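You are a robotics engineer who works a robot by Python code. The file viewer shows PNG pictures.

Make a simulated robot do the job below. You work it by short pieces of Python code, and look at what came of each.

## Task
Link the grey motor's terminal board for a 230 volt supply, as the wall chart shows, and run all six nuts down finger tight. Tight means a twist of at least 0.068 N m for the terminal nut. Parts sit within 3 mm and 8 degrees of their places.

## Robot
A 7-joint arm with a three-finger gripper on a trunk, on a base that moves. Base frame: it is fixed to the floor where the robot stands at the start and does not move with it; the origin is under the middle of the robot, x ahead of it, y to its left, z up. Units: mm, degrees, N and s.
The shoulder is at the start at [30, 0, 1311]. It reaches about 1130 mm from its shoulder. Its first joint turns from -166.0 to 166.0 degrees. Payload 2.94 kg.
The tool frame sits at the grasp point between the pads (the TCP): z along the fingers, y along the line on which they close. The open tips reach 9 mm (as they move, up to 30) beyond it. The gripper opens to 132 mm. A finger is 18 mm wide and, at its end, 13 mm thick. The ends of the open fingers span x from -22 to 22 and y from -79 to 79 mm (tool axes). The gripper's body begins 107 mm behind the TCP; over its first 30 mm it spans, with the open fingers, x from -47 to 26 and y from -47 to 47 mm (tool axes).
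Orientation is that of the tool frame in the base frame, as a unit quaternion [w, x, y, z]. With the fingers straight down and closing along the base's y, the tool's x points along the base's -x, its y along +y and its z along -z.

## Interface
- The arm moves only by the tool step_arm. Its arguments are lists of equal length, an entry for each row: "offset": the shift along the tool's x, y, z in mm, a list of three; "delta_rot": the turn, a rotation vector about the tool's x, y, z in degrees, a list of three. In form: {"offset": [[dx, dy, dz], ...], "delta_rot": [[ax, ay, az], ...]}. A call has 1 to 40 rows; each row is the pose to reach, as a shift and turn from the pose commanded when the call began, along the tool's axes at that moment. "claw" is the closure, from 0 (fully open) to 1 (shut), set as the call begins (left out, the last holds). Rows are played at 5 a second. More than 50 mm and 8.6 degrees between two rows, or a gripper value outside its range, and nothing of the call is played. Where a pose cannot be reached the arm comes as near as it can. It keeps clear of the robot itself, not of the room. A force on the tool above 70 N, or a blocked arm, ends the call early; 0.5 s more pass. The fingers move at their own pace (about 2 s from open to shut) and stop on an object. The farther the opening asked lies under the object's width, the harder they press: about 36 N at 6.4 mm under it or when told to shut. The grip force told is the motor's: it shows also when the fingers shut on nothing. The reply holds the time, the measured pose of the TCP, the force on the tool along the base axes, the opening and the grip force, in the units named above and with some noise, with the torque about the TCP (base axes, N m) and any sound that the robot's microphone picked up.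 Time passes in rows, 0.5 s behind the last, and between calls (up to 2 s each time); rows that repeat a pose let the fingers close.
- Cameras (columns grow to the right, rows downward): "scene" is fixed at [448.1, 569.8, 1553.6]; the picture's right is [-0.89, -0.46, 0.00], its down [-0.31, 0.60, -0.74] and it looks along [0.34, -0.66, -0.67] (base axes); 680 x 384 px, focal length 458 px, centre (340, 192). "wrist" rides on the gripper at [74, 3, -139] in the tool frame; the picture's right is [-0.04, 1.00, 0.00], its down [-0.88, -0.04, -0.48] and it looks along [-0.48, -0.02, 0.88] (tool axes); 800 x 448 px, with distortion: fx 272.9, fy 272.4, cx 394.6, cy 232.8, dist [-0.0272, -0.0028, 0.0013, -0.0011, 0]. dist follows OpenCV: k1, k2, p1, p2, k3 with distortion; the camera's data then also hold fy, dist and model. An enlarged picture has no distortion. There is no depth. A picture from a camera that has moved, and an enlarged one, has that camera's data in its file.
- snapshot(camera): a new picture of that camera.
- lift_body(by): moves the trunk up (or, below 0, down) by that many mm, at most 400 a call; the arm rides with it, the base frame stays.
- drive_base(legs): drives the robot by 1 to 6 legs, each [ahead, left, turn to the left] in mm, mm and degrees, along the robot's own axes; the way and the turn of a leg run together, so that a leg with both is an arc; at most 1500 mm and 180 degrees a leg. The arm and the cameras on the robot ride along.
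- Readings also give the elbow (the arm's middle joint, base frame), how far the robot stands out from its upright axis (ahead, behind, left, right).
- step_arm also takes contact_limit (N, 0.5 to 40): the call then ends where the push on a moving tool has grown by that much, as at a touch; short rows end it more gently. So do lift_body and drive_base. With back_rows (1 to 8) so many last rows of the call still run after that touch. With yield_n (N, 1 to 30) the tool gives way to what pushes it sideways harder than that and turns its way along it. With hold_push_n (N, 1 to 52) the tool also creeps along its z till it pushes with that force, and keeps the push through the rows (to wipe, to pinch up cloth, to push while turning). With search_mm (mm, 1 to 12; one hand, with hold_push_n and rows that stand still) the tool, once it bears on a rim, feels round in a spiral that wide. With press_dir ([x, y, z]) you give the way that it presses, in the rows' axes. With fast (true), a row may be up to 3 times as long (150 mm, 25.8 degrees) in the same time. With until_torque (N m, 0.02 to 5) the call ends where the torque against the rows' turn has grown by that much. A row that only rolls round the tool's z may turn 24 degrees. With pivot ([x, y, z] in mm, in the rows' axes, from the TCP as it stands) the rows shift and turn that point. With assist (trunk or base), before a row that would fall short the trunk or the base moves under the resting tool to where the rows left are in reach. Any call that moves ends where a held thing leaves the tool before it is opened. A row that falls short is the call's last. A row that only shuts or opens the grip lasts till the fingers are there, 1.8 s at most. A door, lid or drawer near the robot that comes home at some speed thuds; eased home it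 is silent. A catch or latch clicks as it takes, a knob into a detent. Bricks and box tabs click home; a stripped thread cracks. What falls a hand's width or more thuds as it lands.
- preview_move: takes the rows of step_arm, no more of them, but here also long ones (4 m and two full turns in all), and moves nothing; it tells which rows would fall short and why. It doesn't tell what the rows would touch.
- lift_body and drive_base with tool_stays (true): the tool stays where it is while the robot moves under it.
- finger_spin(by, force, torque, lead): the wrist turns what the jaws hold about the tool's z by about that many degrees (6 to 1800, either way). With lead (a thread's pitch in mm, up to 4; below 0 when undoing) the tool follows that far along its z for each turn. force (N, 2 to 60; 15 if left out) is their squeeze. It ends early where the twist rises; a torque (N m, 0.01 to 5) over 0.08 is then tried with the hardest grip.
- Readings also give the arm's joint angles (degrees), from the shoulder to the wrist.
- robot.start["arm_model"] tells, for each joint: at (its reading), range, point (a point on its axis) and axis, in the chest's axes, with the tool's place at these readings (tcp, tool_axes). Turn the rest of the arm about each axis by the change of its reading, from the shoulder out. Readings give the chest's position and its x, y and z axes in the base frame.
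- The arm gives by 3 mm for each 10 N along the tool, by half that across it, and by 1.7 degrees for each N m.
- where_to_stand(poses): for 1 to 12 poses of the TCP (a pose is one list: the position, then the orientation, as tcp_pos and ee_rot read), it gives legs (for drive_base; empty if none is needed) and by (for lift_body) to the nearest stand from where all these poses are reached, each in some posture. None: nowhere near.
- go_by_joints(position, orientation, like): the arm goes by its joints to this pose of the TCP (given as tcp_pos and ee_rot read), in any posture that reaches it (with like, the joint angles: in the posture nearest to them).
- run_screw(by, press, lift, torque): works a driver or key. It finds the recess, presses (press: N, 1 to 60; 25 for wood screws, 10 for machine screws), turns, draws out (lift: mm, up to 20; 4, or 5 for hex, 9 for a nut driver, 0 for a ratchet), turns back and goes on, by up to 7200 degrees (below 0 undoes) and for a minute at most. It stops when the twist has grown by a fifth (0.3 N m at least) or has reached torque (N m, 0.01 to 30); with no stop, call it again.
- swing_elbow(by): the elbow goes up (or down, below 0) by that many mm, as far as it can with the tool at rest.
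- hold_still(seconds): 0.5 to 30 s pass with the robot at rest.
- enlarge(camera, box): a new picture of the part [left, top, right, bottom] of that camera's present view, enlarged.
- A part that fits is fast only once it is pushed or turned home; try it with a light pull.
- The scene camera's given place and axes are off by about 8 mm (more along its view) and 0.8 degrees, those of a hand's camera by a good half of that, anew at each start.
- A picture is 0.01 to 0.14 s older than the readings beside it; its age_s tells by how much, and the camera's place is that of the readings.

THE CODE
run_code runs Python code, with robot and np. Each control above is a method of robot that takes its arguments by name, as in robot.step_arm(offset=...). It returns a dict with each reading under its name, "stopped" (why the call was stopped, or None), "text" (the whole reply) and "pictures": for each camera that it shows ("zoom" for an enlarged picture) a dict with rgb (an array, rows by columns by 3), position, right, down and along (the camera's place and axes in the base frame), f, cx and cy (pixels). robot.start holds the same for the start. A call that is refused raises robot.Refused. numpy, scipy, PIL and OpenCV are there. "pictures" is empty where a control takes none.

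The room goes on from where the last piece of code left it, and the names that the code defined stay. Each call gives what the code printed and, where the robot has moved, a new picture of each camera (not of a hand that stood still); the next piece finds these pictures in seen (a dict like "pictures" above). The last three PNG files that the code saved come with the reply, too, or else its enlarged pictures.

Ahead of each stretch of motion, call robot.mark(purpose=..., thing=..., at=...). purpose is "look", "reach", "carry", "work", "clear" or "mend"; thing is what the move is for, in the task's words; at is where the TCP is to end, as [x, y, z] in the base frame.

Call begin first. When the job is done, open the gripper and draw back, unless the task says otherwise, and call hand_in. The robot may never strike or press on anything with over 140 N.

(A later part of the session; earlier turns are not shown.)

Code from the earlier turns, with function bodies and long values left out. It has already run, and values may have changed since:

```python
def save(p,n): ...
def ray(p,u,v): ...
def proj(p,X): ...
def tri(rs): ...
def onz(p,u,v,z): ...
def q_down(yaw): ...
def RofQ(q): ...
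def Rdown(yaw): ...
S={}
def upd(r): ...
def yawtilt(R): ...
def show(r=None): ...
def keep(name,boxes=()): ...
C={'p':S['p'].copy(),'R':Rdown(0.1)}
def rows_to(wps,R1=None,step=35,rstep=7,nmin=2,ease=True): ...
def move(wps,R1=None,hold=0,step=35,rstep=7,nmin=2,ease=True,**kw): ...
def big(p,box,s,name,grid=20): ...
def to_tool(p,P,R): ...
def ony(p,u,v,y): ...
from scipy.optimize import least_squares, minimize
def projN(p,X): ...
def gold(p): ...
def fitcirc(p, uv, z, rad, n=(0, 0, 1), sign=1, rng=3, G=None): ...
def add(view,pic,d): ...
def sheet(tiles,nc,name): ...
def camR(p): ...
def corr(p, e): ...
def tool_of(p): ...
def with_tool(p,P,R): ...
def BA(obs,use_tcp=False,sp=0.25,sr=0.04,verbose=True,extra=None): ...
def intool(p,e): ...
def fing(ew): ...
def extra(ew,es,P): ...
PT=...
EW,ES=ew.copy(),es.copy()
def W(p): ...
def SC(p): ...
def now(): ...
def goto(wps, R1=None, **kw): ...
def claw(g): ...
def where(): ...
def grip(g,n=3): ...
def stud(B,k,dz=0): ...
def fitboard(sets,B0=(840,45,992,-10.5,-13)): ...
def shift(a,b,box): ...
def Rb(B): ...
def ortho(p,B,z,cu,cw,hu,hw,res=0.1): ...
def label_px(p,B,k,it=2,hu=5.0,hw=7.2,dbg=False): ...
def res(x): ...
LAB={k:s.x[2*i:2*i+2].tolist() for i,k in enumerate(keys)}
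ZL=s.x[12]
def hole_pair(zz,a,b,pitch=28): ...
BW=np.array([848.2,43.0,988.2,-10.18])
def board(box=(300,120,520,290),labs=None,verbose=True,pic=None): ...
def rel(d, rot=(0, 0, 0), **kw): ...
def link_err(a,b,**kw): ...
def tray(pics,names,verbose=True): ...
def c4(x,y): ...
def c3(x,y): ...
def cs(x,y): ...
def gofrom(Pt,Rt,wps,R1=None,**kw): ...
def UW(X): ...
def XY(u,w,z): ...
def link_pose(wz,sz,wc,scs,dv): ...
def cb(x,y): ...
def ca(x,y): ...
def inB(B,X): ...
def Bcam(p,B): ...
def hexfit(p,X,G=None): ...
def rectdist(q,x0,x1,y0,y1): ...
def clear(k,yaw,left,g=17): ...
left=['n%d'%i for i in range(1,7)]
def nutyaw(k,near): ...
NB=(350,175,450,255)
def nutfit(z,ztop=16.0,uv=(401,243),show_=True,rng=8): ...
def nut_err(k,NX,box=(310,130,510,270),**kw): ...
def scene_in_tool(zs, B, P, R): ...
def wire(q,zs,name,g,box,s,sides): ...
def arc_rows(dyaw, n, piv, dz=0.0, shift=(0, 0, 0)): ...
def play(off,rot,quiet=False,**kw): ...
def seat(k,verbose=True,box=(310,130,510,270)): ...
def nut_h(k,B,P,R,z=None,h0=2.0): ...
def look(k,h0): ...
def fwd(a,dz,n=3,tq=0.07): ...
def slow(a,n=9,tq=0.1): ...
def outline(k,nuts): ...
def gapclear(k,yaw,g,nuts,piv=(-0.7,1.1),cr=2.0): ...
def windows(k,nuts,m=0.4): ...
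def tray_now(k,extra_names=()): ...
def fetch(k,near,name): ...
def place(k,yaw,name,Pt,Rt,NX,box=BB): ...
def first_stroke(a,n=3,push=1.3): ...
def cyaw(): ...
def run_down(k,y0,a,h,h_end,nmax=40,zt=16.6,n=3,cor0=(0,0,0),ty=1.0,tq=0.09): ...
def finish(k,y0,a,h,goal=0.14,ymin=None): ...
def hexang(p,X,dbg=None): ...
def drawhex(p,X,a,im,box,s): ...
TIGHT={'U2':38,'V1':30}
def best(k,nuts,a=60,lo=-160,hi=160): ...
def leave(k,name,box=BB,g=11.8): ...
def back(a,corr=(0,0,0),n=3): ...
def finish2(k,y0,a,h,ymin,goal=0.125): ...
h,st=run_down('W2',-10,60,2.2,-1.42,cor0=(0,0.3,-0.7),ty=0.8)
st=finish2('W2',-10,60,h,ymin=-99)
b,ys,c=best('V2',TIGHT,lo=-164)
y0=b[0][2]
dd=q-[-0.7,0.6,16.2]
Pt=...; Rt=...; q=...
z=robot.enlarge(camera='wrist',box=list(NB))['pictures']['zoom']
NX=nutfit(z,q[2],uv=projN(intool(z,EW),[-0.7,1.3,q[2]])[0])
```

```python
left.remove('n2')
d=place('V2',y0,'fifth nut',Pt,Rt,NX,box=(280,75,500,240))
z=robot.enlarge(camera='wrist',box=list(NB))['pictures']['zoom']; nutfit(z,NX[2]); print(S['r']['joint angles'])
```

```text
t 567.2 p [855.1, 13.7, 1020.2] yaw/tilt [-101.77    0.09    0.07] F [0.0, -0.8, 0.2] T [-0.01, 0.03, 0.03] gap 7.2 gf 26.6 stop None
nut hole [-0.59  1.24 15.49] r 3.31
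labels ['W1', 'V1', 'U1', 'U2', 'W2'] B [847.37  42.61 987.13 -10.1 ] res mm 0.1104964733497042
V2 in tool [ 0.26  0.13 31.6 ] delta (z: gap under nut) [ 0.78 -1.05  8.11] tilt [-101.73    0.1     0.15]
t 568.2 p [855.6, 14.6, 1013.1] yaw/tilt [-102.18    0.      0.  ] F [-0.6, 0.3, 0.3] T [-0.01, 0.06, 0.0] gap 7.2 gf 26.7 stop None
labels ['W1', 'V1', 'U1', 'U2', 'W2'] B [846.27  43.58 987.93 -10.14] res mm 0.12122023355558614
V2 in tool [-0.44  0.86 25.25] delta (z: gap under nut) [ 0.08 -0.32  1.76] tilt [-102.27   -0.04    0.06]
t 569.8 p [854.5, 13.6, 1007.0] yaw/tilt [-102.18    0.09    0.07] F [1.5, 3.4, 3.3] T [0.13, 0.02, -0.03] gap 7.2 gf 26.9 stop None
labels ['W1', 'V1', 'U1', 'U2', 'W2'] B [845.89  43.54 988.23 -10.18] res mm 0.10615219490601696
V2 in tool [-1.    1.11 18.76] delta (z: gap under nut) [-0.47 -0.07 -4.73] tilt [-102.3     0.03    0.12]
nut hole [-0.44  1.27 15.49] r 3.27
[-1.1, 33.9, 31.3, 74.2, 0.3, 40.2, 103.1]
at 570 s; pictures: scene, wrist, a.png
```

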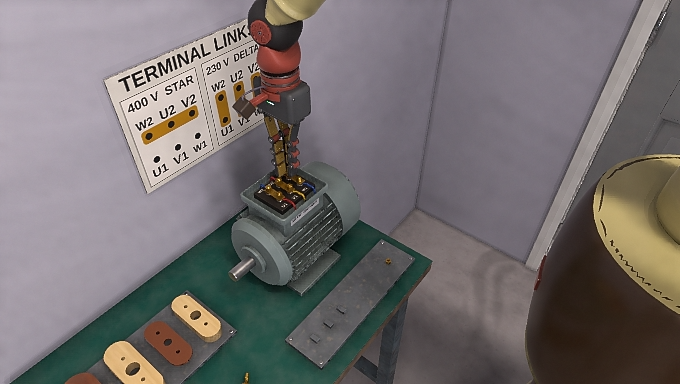

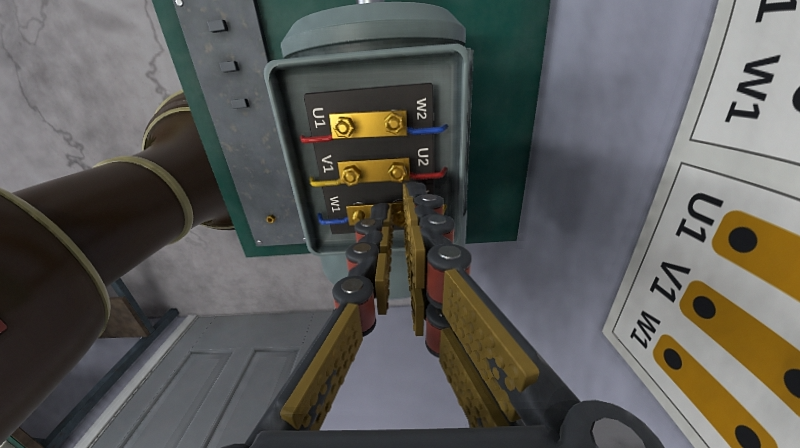

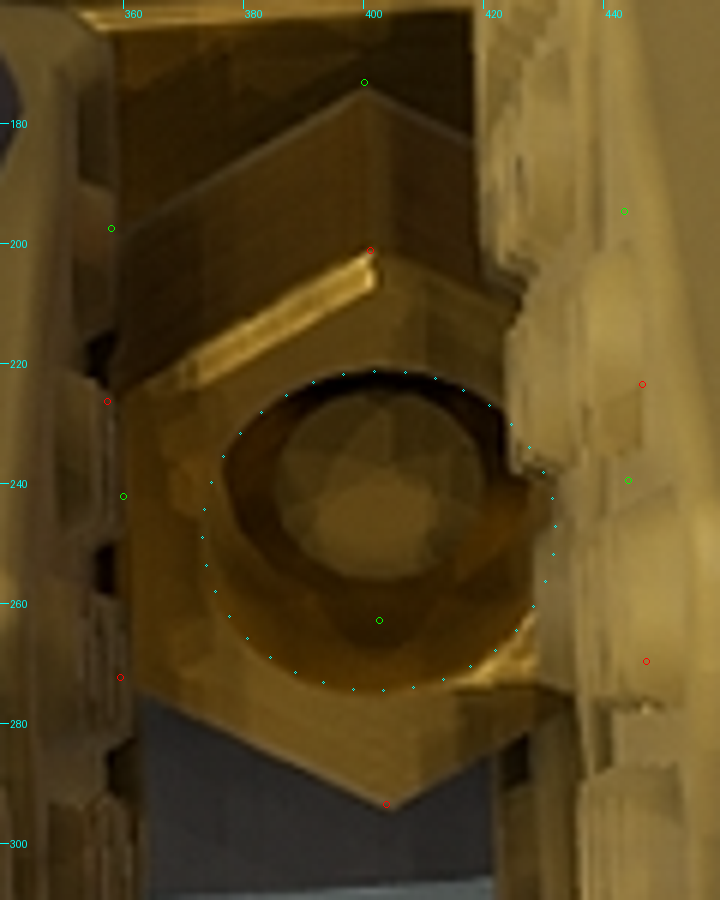

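```python
robot.mark(purpose='work',thing='fifth nut',at=(S['p']-[0,0,4]).tolist())
BB=(280,85,500,240); PIV=np.array([-0.25,1.1,0])
o,ro=arc_rows(60,4,PIV,dz=0.3,shift=C['R'].inv().apply([0.2,0.45,0]))
print(robot.preview_move(offset=o,delta_rot=ro)['text'])
r=play(o,ro,until_torque=0.08); print(r['joint angles'])
assert r['stopped'] is None
h,st=run_down('V2',-102.5,60,2.15,-1.42,cor0=(0,0.3,-1.0),ty=0.8); print(h,st,S['r']['time_s'])
```

```text
every row is in reach
t 571.1 p [855.2, 14.5, 1005.7] yaw/tilt [-162.17   -0.15    0.21] F [-2.6, 2.5, 5.4] T [0.06, 0.07, 0.05] gap 7.2 gf 27.0 stop None
[-1.2, 34.3, 31.1, 73.8, 0.4, 40.6, 162.9]
0 open 12.3 1.3 s [-0.47  0.67 17.65] h 1.97 yaw -102.7 | gap 7.2 17.7 [-0.6, 3.1, 0.5] 0.0 
1 open 12.8 0.5 s [-0.52  1.02 18.15] h 1.70 yaw -102.2 | gap 7.5 12.3 [-1.8, 3.0, 3.1] 0.06 
2 open 13.1 0.9 s [-0.68  0.45 18.05] h 1.68 yaw -102.6 | gap 7.5 26.7 [-3.9, 0.6, 0.1] 0.01 
3 open 12.6 1.1 s [-0.66  0.08 18.05] h 1.48 yaw -101.9 | gap 7.2 20.7 [-2.8, 1.6, 0.4] -0.03 
4 open 12.8 0.8 s [-1.09  0.48 17.82] h 1.29 yaw -102.3 | gap 7.0 23.5 [-2.0, 1.9, 0.2] 0.0 
5 open 12.9 0.8 s [-0.73  0.41 17.55] h 1.18 yaw -102.2 | gap 7.0 24.3 [-2.3, 2.5, -0.4] 0.01 
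6 open 12.7 0.3 s [-0.1   0.49 17.34] h 0.97 yaw -102.7 | gap 7.0 24.1 [-0.4, 3.7, 0.2] 0.01 
7 open 12.7 0.9 s [-0.79  1.11 17.1 ] h 0.78 yaw -101.9 | gap 7.2 23.8 [-2.3, 1.8, 1.7] 0.0 
8 open 12.7 1.1 s [-0.97  0.77 16.89] h 0.60 yaw -102.3 | gap 7.2 18.6 [-1.6, 2.2, -0.1] 0.0 
9 open 12.7 1.3 s [-1.16  0.5  16.72] h 0.48 yaw -102.0 | gap 7.6 11.8 [0.3, 5.2, 0.3] 0.0 
10 open 13.4 0.6 s [ 0.06  0.68 16.84] h 0.27 yaw -101.8 | gap 7.0 27.0 [0.9, 2.5, 0.6] 0.03 
11 open 12.5 0.3 s [-0.21  0.63 16.48] h 0.12 yaw -102.0 | gap 7.3 22.1 [0.2, 2.9, 0.5] 0.01 
12 open 12.9 0.8 s [-0.16  0.9  15.86] h -0.09 yaw -102.7 | gap 7.4 24.2 [-0.3, 2.8, 1.1] 0.01 
13 open 12.8 0.6 s [-1.08  1.75 17.41] h -0.17 yaw -101.9 | gap 7.1 23.4 [0.1, 2.7, -0.6] 0.0 
14 open 12.7 1.2 s [-0.59  0.59 16.54] h -0.39 yaw -102.1 | gap 7.3 23.8 [-0.9, 3.2, 0.5] 0.03 
15 open 12.7 0.6 s [-0.44  0.77 15.92] h -0.46 yaw -102.3 | gap 6.8 24.3 [0.0, 2.2, -0.4] 0.02 
16 open 12.8 0.7 s [-1.57  1.13 15.53] h -0.72 yaw -101.9 | gap 7.2 24.4 [-1.8, 1.2, -0.5] 0.01 
17 open 13.0 1.6 s [-0.54  1.04 15.59] h -0.85 yaw -102.0 | gap 7.2 23.7 [0.0, 2.8, 0.0] 0.01 
18 open 13.0 0.6 s [-0.56  0.83 14.69] h -0.99 yaw -102.2 | gap 6.9 21.7 [-0.9, 1.9, 0.2] -0.03 
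19 open 12.9 0.9 s [-0.05  0.38 14.75] h -1.17 yaw -102.3 | gap 7.0 23.5 [-2.4, 5.3, 0.4] 0.01 
20 open 12.9 0.5 s [-0.32  0.53 15.69] h -1.38 yaw -102.3 | gap 7.2 23.4 [-2.0, 1.9, 0.5] 0.0 
near seat: h -1.56 [-0.53  0.65 14.74]
-1.561517198357178 open 648.1
at 648 s; pictures: scene, wrist, a.png
```

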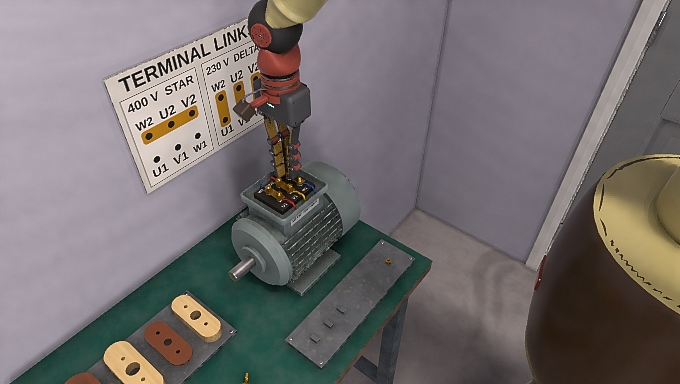

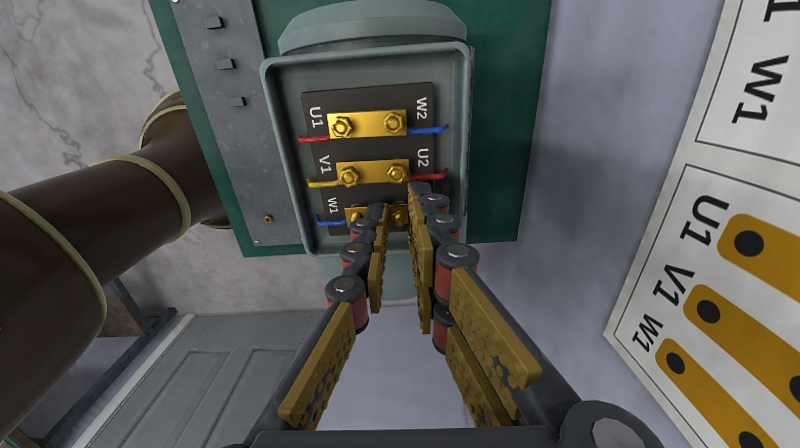

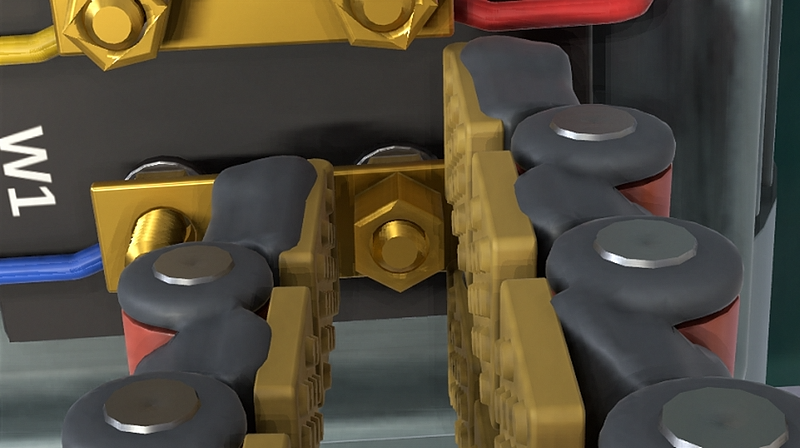

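```python
def finish3(k,y0,a,h,goal=0.125):
    last=0.0
    for i in range(5):
        parts=[a] if last<0.03 else [a-40,10,10,10,10]; T=[]
        for j,pa in enumerate(parts):
            o,ro=arc_rows(pa,max(2,int(np.ceil(pa/13))),PIV,dz=pa/360)
            r=play([[0,0,0]]+o,[[0,0,0]]+ro,claw=claw(2.0),until_torque=0.25) if j==0 else play(o,ro,until_torque=0.25)
            T.append(r['wrist_torque'][2])
            if r['stopped']: return 'stopped'
            if len(T)>=3 and np.mean(T[-4:])>=goal: print(T); return 'tight'
        last=np.mean(T[-3:])
        back(y0-yawtilt(S['R'])[0],(0,0.1,-0.05)); s,h,R,z=look(k,h-0.15); print('h %.2f'%h,s)
    return 'not yet'
st=finish3('V2',-102.5,60,h); print(st)
```

```text
t 650.3 p [856.1, 15.3, 1001.5] yaw/tilt [-162.17   -0.49    0.16] F [-2.2, 1.5, -0.8] T [0.08, 0.1, -0.02] gap 6.9 gf 35.9 stop None
h -1.55 [-0.73  0.95 14.92]
t 654.3 p [855.2, 15.8, 1002.2] yaw/tilt [-162.05   -0.34   -0.05] F [-1.3, 3.0, 0.8] T [0.09, 0.0, 0.02] gap 7.2 gf 35.5 stop None
h -1.65 [-0.58  0.29 14.64]
t 659.1 p [854.9, 15.3, 1002.7] yaw/tilt [-162.62   -0.37    0.17] F [-3.8, 1.5, -0.7] T [0.08, 0.13, 0.13] gap 7.5 gf 35.9 stop None
h -2.79 [-0.48  0.39 14.79]
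t 662.4 p [854.3, 14.0, 1003.5] yaw/tilt [-122.36   -0.27    0.25] F [-1.8, 1.8, 0.5] T [0.01, 0.12, 0.22] gap 7.6 gf 35.5 stop None
t 663.3 p [854.5, 14.4, 1003.5] yaw/tilt [-132.61   -0.36   -0.03] F [-1.9, 1.1, 0.1] T [0.14, 0.04, 0.12] gap 7.6 gf 35.6 stop None
t 664.0 p [854.8, 14.4, 1003.5] yaw/tilt [-142.3    -0.55    0.18] F [-1.8, 2.1, 0.3] T [0.06, 0.08, 0.22] gap 8.0 gf 36.3 stop None
[0.22, 0.12, 0.22]
tight
at 664 s; pictures: scene, wrist, 967_zoom.png, 970_zoom.png, 971_zoom.png
```

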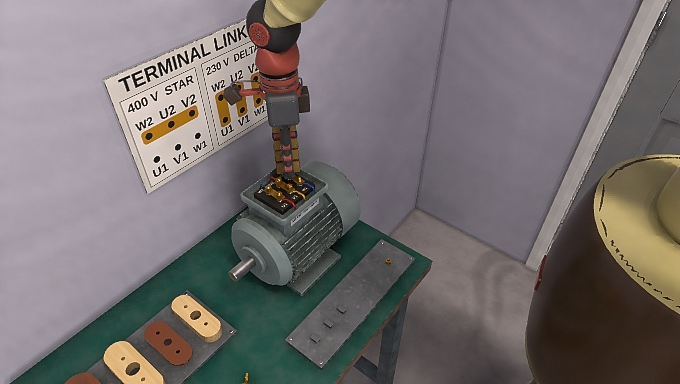

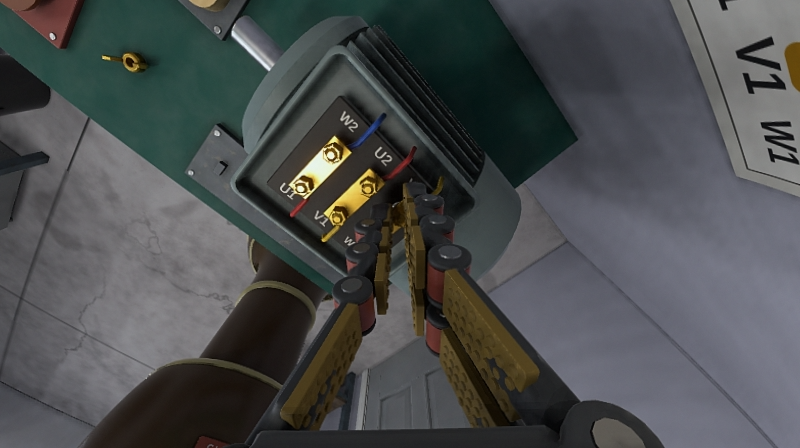

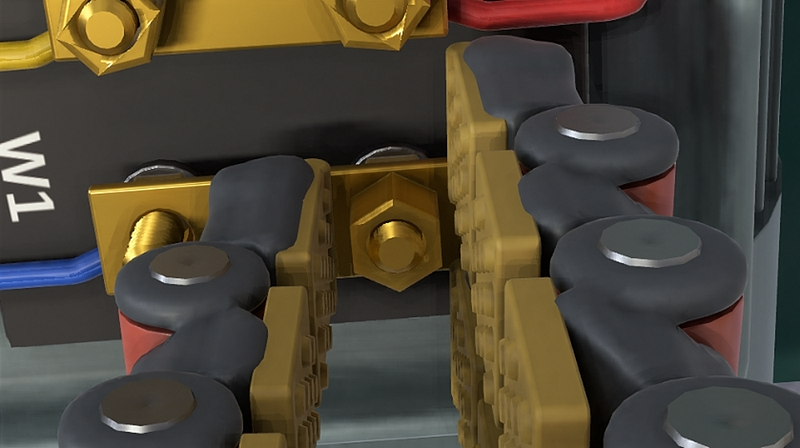

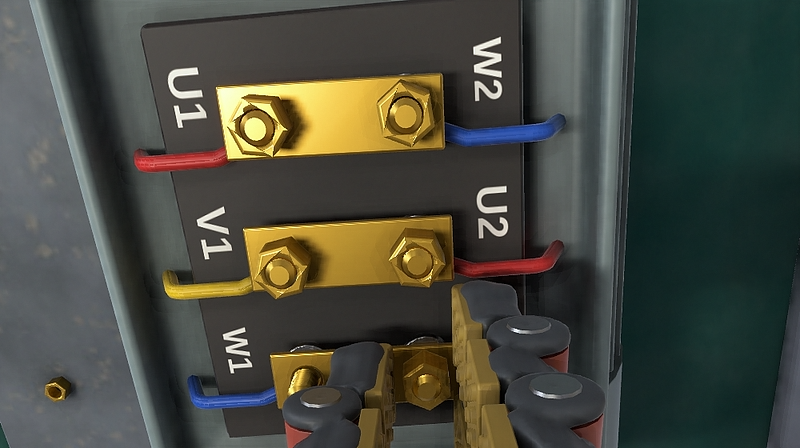

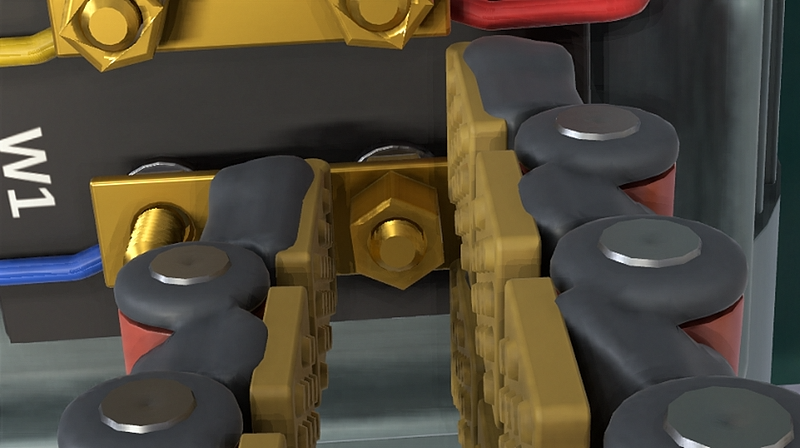

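```python
leave('V2','fifth nut',box=(270,85,500,250))
b,ys,c=best('W1',TIGHT); print(b); print({int(y):round(float(x),1) for y,x in zip(ys[::4],c[::4]) if x>0 and y>-50})
Pt,Rt,NX=fetch('n1',0,'sixth nut')
```

```text
t 665.6 p [856.7, 13.5, 1032.9] yaw/tilt [-142.8    -0.11   -0.04] F [0.5, 0.0, -0.1] T [0.01, 0.0, 0.02] gap 12.3 gf 0.1 stop None
labels ['V1', 'V2', 'U2', 'W2'] B [846.29  43.73 988.27 -10.08] res mm 0.10875715057372576
V2 hex [21.35  0.16 -0.05] h -1.94
[(np.float64(0.44), 1.64, 145), (np.float64(0.44), 1.64, 144), (np.float64(0.44), 1.64, 143)]
{-20: 0.0, -16: 0.8, -12: 1.7, -8: 2.6, -4: 3.6, 0: 3.8, 4: 3.2, 8: 2.5, 12: 1.7, 16: 0.8, 72: 0.1, 76: 0.5, 80: 1.5, 84: 2.0, 88: 1.8, 92: 1.5, 96: 1.2, 100: 0.7, 104: 0.5, 108: 1.1, 112: 1.8, 116: 2.7, 120: 3.7, 124: 4.7, 128: 4.4, 132: 3.4, 136: 2.7, 140: 2.2, 144: 1.8, 148: 1.6, 152: 1.3, 156: 1.3, 160: 1.8}
yaw -0.9215436377722241 clear 127.92071082268859
t 671.1 p [648.9, -35.0, 821.4] yaw/tilt [-1.03  0.11 -0.12] F [-0.4, 0.4, 0.6] T [0.02, 0.01, -0.01] gap 17.8 gf 0.2 stop None
['n1', 's1', 's3', 's4'] corr [-0.31 -0.98 -0.45] res [0.9 0.9 2.4 3.5] nut in tool [-1.11  0.17 36.77]
t 672.4 p [649.6, -34.3, 800.3] yaw/tilt [-1.03 -0.   -0.11] F [0.8, 0.4, 0.3] T [0.0, 0.01, 0.04] gap 17.8 gf 0.1 stop None
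['n1', 's1', 's4'] corr [-0.82  0.43  0.33] res [0.4 1.1 0.5] nut in tool [-0.43  0.63 16.86]
t 673.5 p [649.5, -34.3, 799.8] yaw/tilt [-1.03 -0.12 -0.23] F [0.5, 0.0, -0.5] T [0.01, -0.01, 0.0] gap 7.3 gf 26.5 stop None
nut hole [-0.92  1.21 16.86] r 3.34
at 674 s; pictures: scene, wrist, a.png
```

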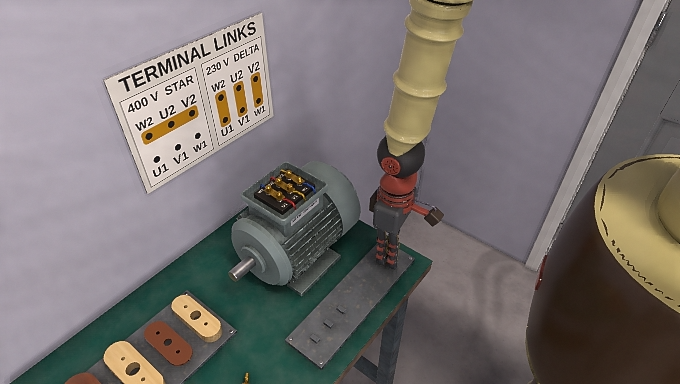

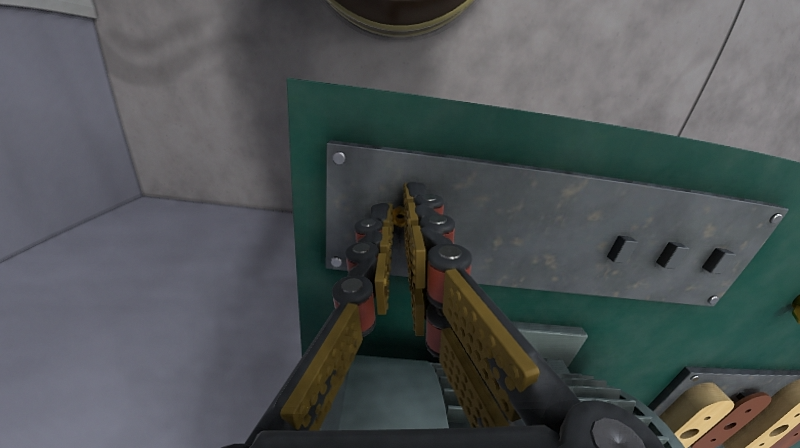

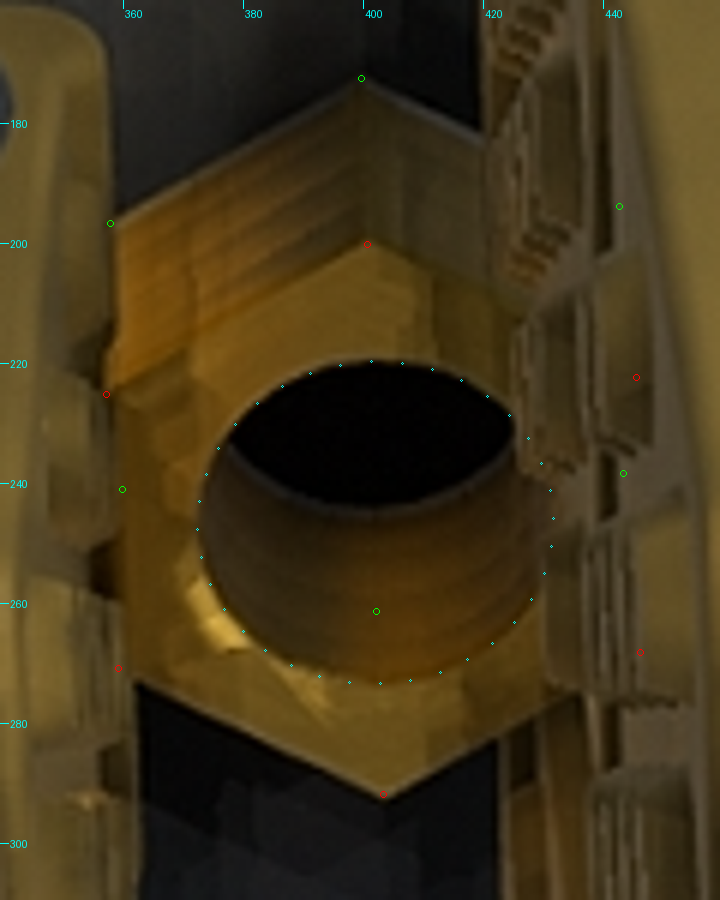

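```python
d=place('W1',144,'sixth nut',Pt,Rt,NX,box=(270,120,500,280))
z=robot.enlarge(camera='wrist',box=list(NB))['pictures']['zoom']; nutfit(z,NX[2]); print(S['r']['joint angles'])
```

```text
t 679.0 p [829.7, 18.6, 1021.4] yaw/tilt [144.11  -0.33   0.11] F [0.0, 0.0, 0.3] T [-0.01, 0.0, -0.02] gap 7.3 gf 27.6 stop None
nut hole [-1.63  0.89 16.86] r 3.31
Traceback (most recent call last):
  File "code94", line 1, in <module>
    d=place('W1',144,'sixth nut',Pt,Rt,NX,box=(270,120,500,280))
  File "code70", line 6, in place
    X=nutfit(z,NX[2],uv=projN(intool(z,EW),NX)[0],rng=4); assert np.linalg.norm(X-NX)<0.5
                                                                 ^^^^^^^^^^^^^^^^^^^^^^^^
AssertionError
at 679 s; pictures: scene, wrist, a.png
```

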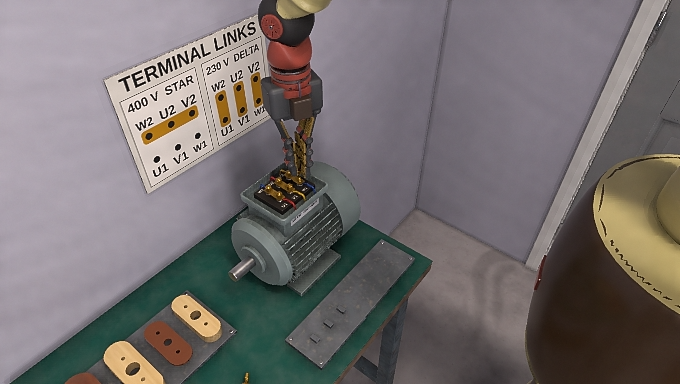

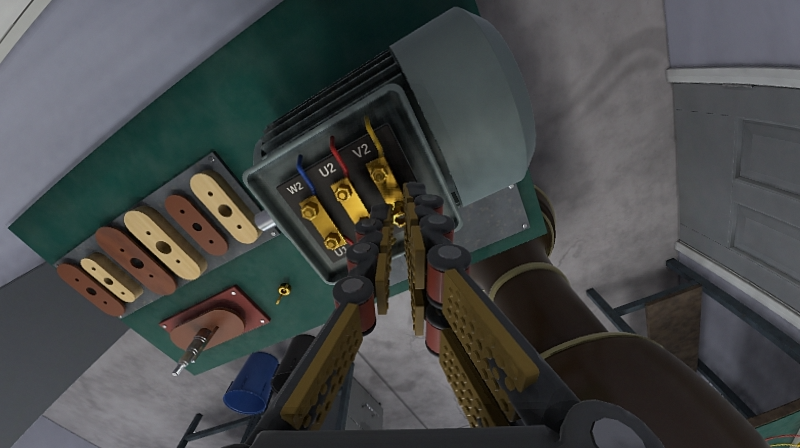

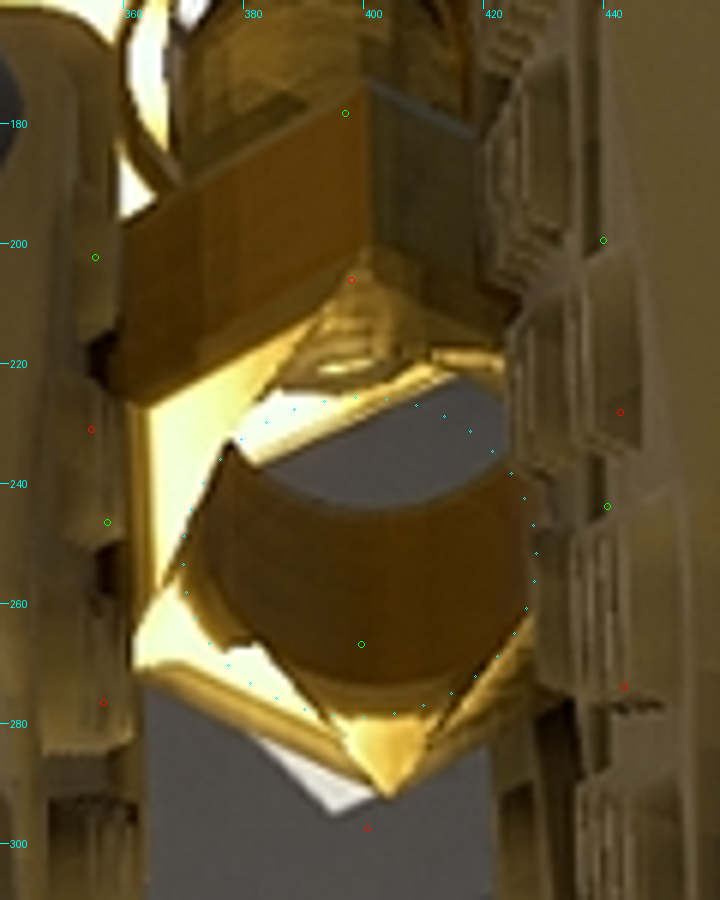

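```python
BB=(265,115,495,275); Rg=Rdown(144); k='W1'
NX=np.array([-0.75,1.25,16.5])
d=nut_err(k,NX,box=BB); assert np.hypot(d[0],d[1])<5 and d[2]>3
P,R=now(); fix=(R.inv()*Rg).as_rotvec(degrees=True); lev=np.cross(np.radians(fix),NX+[0,0,8])
rel([d[0]-lev[0],d[1]-lev[1],d[2]-1.8],fix,step=6,hold=1)
d=nut_err(k,NX,box=BB)
if np.hypot(d[0],d[1])>0.75:
    rel([0.7*d[0],0.7*d[1],max(d[2]-1.0,0)],hold=1); d=nut_err(k,NX,box=BB)
assert np.hypot(d[0],d[1])<0.8
r=move([C['p']+C['R'].apply([0.6*d[0],0.6*d[1],0.8]),C['p']+C['R'].apply([0.6*d[0],0.6*d[1],d[2]+6.2])],step=1.2,ease=False,contact_limit=6)
d=nut_err(k,NX,box=BB)
z=robot.enlarge(camera='wrist',box=list(NB))['pictures']['zoom']; big(z,(340,160,460,310),6,'a.png'); print(S['r']['joint angles'])
```

```text
labels ['V2', 'U2', 'W2'] B [845.33  45.23 988.42 -10.27] res mm 0.11152332404896344
W1 in tool [-3.28  0.45 32.63] delta (z: gap under nut) [-2.53 -0.8   8.13] tilt [144.    -0.25   0.15]
t 679.8 p [827.9, 20.5, 1014.8] yaw/tilt [144.     0.    -0.36] F [0.4, 0.4, 0.1] T [0.01, -0.01, 0.0] gap 7.3 gf 27.2 stop None
labels ['V2', 'U2', 'W2'] B [845.61  44.71 988.58 -10.29] res mm 0.12454750673611946
W1 in tool [ 0.01  1.14 26.45] delta (z: gap under nut) [ 0.76 -0.11  1.95] tilt [143.88  -0.05  -0.34]
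t 680.9 p [829.7, 19.4, 1012.9] yaw/tilt [144.     0.    -0.36] F [0.6, -0.8, 0.4] T [0.01, 0.01, 0.02] gap 7.3 gf 27.4 stop None
labels ['U1', 'V2', 'U2', 'W2'] B [844.16  44.44 988.01 -10.44] res mm 0.19687610708576284
W1 in tool [-1.61  0.41 25.09] delta (z: gap under nut) [-0.86 -0.84  0.59] tilt [143.95   0.03  -0.27]
Traceback (most recent call last):
  File "code95", line 9, in <module>
    assert np.hypot(d[0],d[1])<0.8
           ^^^^^^^^^^^^^^^^^^^^^^^
AssertionError
at 681 s; pictures: scene, wrist, 998_zoom.png, 1001_zoom.png, 1003_zoom.png
```

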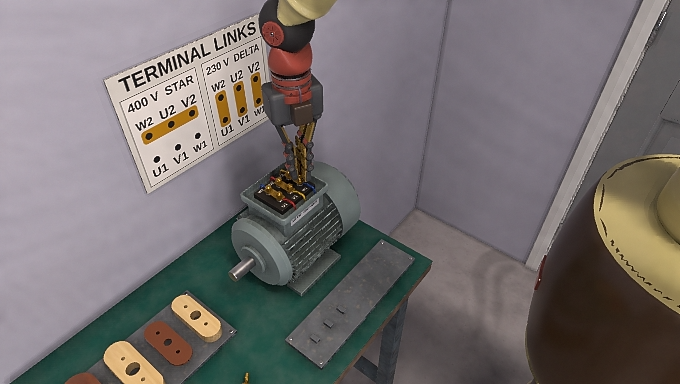

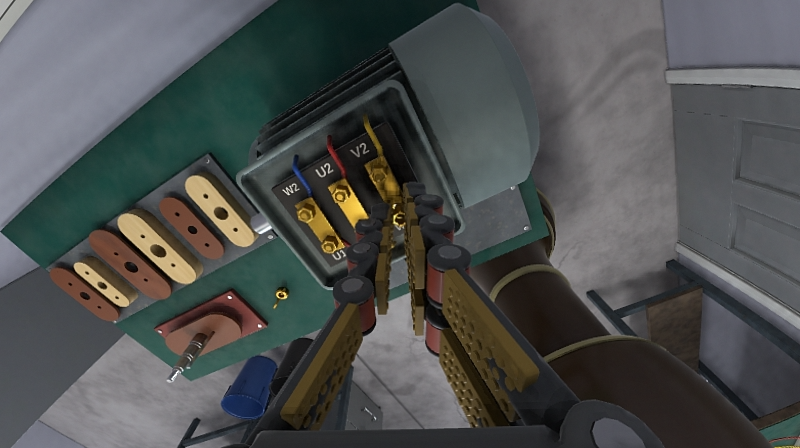

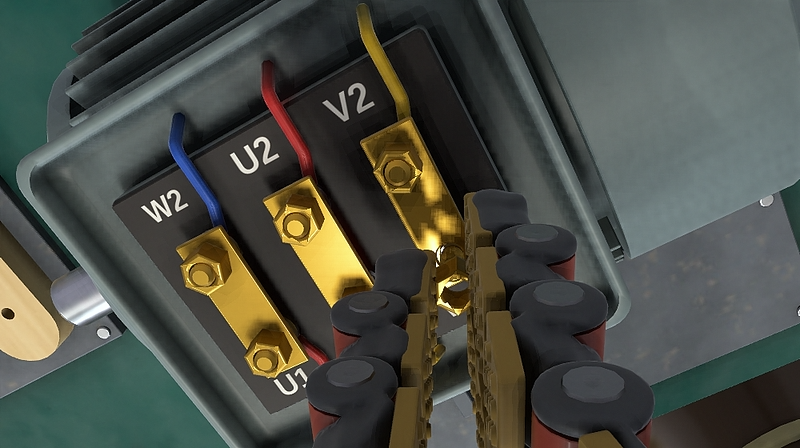

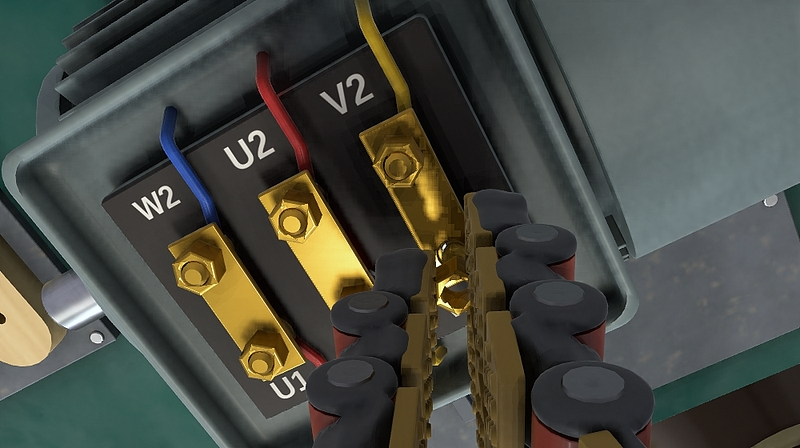

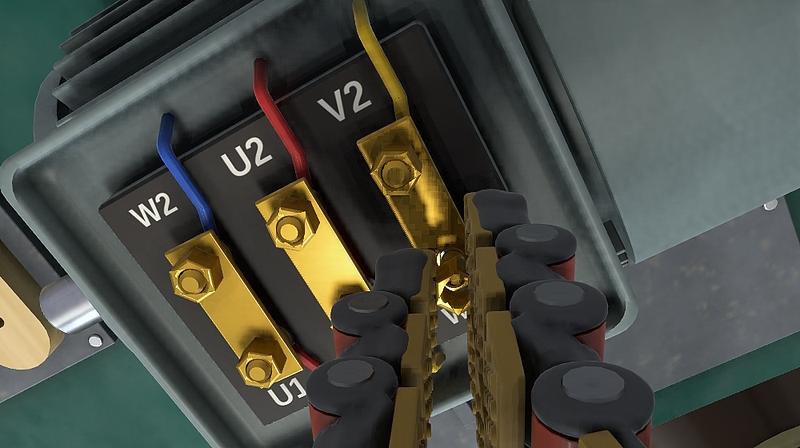

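```python
L3_=['V2','U2','W2']
d=nut_err('W1',NX,box=BB,labs=L3_)
def board_nuts(ks,box):
    B,P,R,_=board(box=BB,labs=L3_,verbose=False); z=robot.enlarge(camera='wrist',box=list(box))['pictures']['zoom']; p=W(z); m={}
    for j in ks:
        X=stud(B,j,-1.8); a=hexang(p,X); m[j]=projN(p,X+[a[1],a[2],0])[0]; print(j,a)
    lp_={j:label_px(p,B,j,3)[0] for j in L3_}
    def rs(b):
        r=[]
        for j,uv in m.items(): X=stud(b,j,-1.8); r+=list((projN(p,X)[0]-uv)*np.linalg.norm(X-p['position'])/p['f']/0.12)
        for j,uv in lp_.items(): X=b[:3]+Rb(b).apply([*LAB[j],ZL]); r+=list((projN(p,X)[0]-uv)*np.linalg.norm(X-p['position'])/p['f']/0.1)
        return np.r_[r,(b[3]-BW[3])/0.15]
    b=least_squares(rs,B,loss='soft_l1').x; return R.inv().apply(stud(b,'W1')-P)
s=board_nuts(['V2','U2','W2','U1'],(265,135,425,262)); print(s,s-NX-[0,0,8])
z=robot.enlarge(camera='wrist',box=list(NB))['pictures']['zoom']; big(z,(340,130,460,310),5,'a.png')
```

```text
labels ['V2', 'U2', 'W2'] B [844.21  44.15 988.35 -10.24] res mm 0.11830134803969095
W1 in tool [-1.29  0.61 24.75] delta (z: gap under nut) [-0.54 -0.64  0.25] tilt [143.95   0.03  -0.27]
V2 [22.34  0.18 -0.1 ]
U2 [10.27 -0.12  0.15]
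W2 [55.75  0.16 -0.1 ]
U1 [11.42  0.12 -0.11]
[-1.36  0.54 25.05] [-0.61 -0.71  0.55]
at 681 s; pictures: a.png
```

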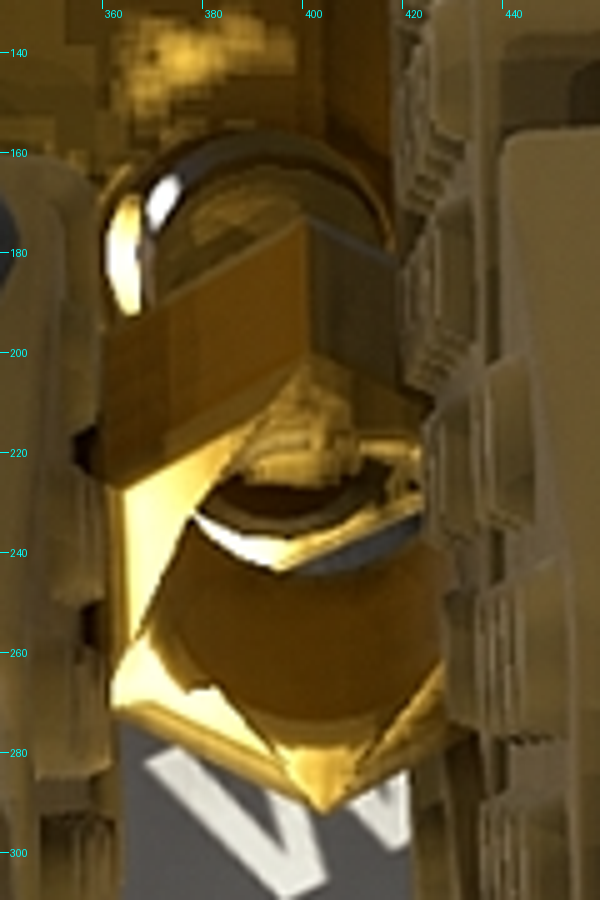

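```python
e=np.array([-0.42,-0.5,0])
r=move([C['p']+C['R'].apply(e+[0,0,0.5]),C['p']+C['R'].apply(e+[0,0,6.4])],step=0.9,ease=False,contact_limit=6)
d=nut_err('W1',NX,box=BB,labs=L3_)
z=robot.enlarge(camera='wrist',box=list(NB))['pictures']['zoom']; big(z,(340,160,460,310),6,'a.png'); print(S['r']['joint angles'])
```

```text
t 682.7 p [828.8, 20.2, 1006.4] yaw/tilt [144.    -0.11  -0.33] F [-0.7, -0.5, 0.3] T [-0.02, 0.02, 0.03] gap 7.3 gf 27.5 stop None
labels ['V2', 'U2', 'W2'] B [846.34  43.69 987.69 -10.21] res mm 0.11872849559021448
W1 in tool [-1.16  1.4  18.76] delta (z: gap under nut) [-0.41  0.15 -5.74] tilt [143.98  -0.03  -0.29]
[-2.0, 30.8, 32.8, 78.3, -0.5, 37.9, -141.7]
at 683 s; pictures: scene, wrist, a.png
```

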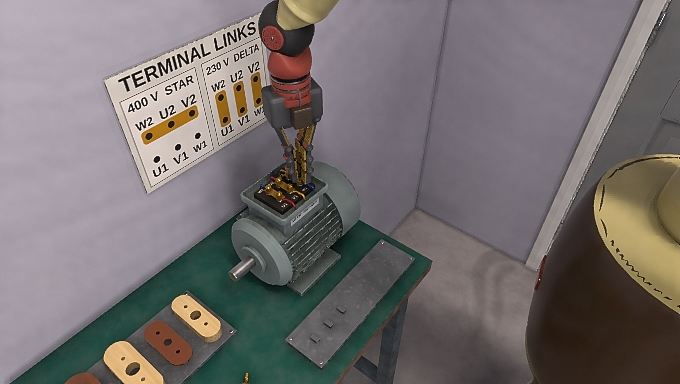

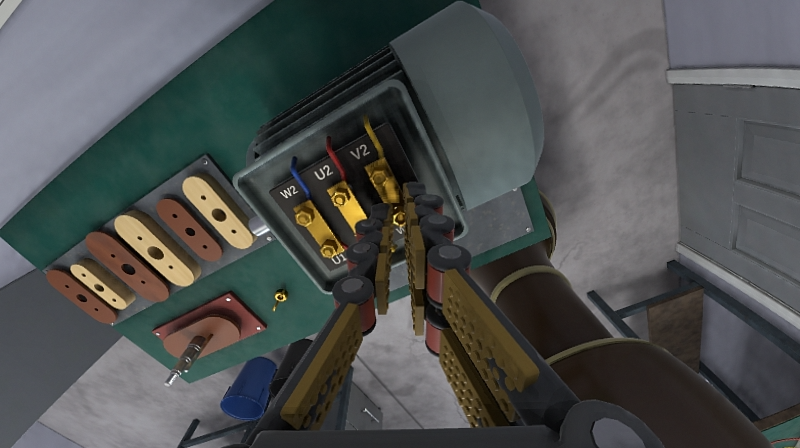

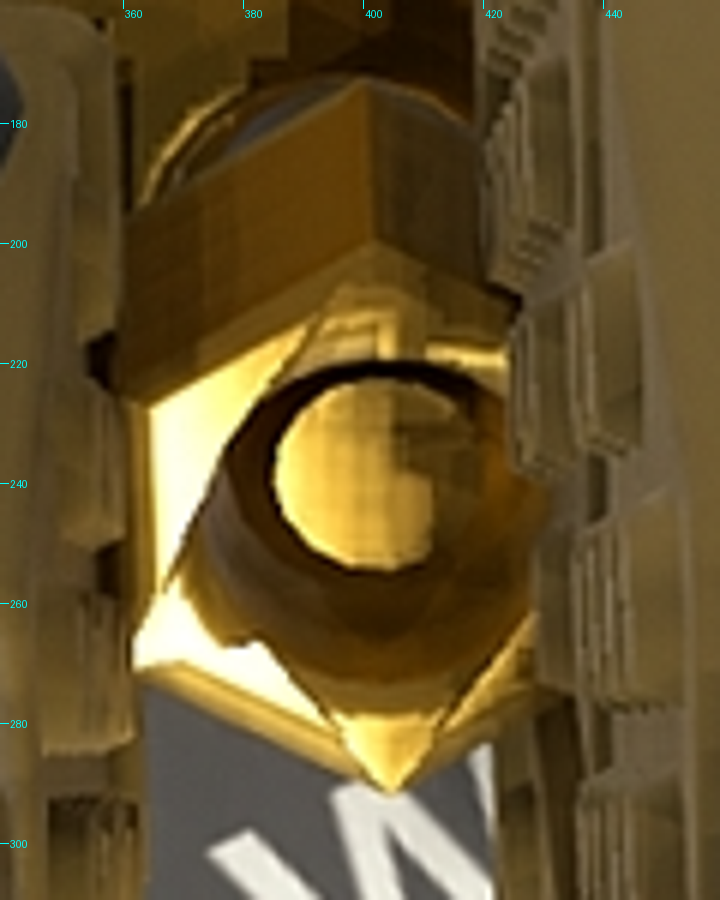

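```python
robot.mark(purpose='work',thing='sixth nut',at=(S['p']-[0,0,4]).tolist())
PIV=np.array([-0.25,1.1,0])
def h_closed(h0):
    B,P,R,_=board(box=(290,150,500,300),verbose=False); return nut_h('W1',B,P,R,h0=h0)[0]
r=first_stroke(60,n=4,push=1.1); assert r['stopped'] is None
h=2.1; print('h',h_closed(h)); cor=np.array([0,0.3,-0.8]); ze=None
for i in range(21):
    rb=back(144-yawtilt(S['R'])[0],cor)
    B,P,R,_=board(box=BB,labs=L3_,verbose=False); s=R.inv().apply(stud(B,'W1')-P)
    zm=s[2]-h; ze=zm if ze is None else 0.6*(ze-cor[2])+0.4*zm
    cor=np.clip([(s[0]+0.47*(zm-ze)+1.0)*0.4,(s[1]-0.85)*0.4,(ze-16.6)*0.35],-0.6,0.6)
    r=fwd(60,60/340,3,0.09); h-=1/6; hm=h_closed(h)
    print(i,'open',rb['finger_gap'],'%.1f'%np.linalg.norm(rb['wrist_force']),'s',s,'| h %.2f meas %.2f'%(h,hm),'gap',r['finger_gap'],r['wrist_force'],r['wrist_torque'][2],r['stopped'] or '')
    if r['stopped'] or (i>3 and abs(hm-h)>0.9): break
    h=0.8*h+0.2*hm if abs(hm-h)<0.5 else h
    if h<-1.45: break
```

```text
t 684.2 p [829.8, 18.8, 1005.9] yaw/tilt [84.25  0.07 -0.25] F [-1.4, -1.0, 3.4] T [0.0, -0.01, 0.02] gap 7.3 gf 27.0 stop None
h 1.6951847366504964
0 open 13.4 0.8 s [-1.06  1.96 18.35] | h 1.93 meas 1.68 gap 7.0 [2.3, -0.6, 0.3] 0.04 
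1 open 12.6 0.2 s [-0.54  1.31 18.24] | h 1.72 meas 1.45 gap 7.1 [1.0, -0.5, 0.4] -0.03 
2 open 12.8 0.6 s [-0.94  0.94 18.07] | h 1.50 meas 1.16 gap 7.4 [2.1, 1.4, 0.2] 0.01 
3 open 12.8 0.9 s [-1.65  0.97 18.52] | h 1.26 meas 1.13 gap 7.4 [1.7, 0.8, 2.3] 0.0 
4 open 12.8 1.0 s [-1.37  0.5  17.89] | h 1.07 meas 0.77 gap 7.3 [3.3, 2.4, 0.8] -0.01 
5 open 12.9 1.1 s [-1.15  1.02 17.65] | h 0.84 meas 0.79 gap 7.1 [3.9, 1.2, 0.7] 0.02 
6 open 12.7 1.0 s [-0.94  0.91 17.27] | h 0.67 meas 0.59 gap 7.7 [4.1, 0.4, 0.6] -0.01 
7 open 13.6 1.6 s [-0.43  0.64 16.64] | h 0.48 meas 0.32 gap 7.6 [5.1, 0.5, 0.3] 0.0 
8 open 13.5 1.3 s [-0.62  0.37 16.64] | h 0.28 meas 0.36 gap 7.3 [3.1, 2.1, 0.5] 0.02 
9 open 12.4 0.3 s [-0.36  1.35 17.29] | h 0.13 meas 0.11 gap 7.0 [4.5, 1.7, 0.3] 0.04 
10 open 12.9 1.4 s [-1.06  0.69 16.63] | h -0.04 meas -0.24 gap 7.4 [2.9, 3.9, 0.3] 0.03 
11 open 13.0 1.0 s [-1.02  0.31 16.68] | h -0.25 meas -0.10 gap 7.2 [2.8, 1.2, 1.2] 0.0 
12 open 12.7 0.6 s [-0.78  0.44 16.2 ] | h -0.38 meas -0.48 gap 7.4 [2.9, 1.1, -0.6] 0.02 
13 open 12.9 0.5 s [-1.11  0.94 16.54] | h -0.57 meas -0.80 gap 7.3 [1.6, 2.0, -0.9] 0.0 
14 open 12.6 1.3 s [-0.97  0.46 16.23] | h -0.78 meas -0.74 gap 7.5 [0.6, 4.3, 0.1] -0.01 
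15 open 13.1 1.2 s [-1.26  0.35 15.27] | h -0.94 meas -0.63 gap 7.2 [1.0, 3.2, 0.5] 0.03 
16 open 12.4 0.5 s [-0.56  0.47 15.35] | h -1.04 meas -1.09 gap 7.2 [2.9, 0.5, -0.4] -0.01 
17 open 12.8 0.7 s [-1.12  1.1  15.99] | h -1.22 meas -1.40 gap 7.6 [1.5, 1.7, 0.4] 0.0 
18 open 12.8 1.1 s [-1.13  0.45 15.51] | h -1.42 meas -1.36 gap 7.1 [-0.4, 2.8, 0.6] -0.03 
19 open 12.8 0.5 s [-1.23  0.86 15.6 ] | h -1.58 meas -1.56 gap 7.2 [3.1, -0.3, 0.5] 0.0
at 758 s; pictures: scene, wrist, 1112_zoom.png, 1114_zoom.png, 1115_zoom.png
```

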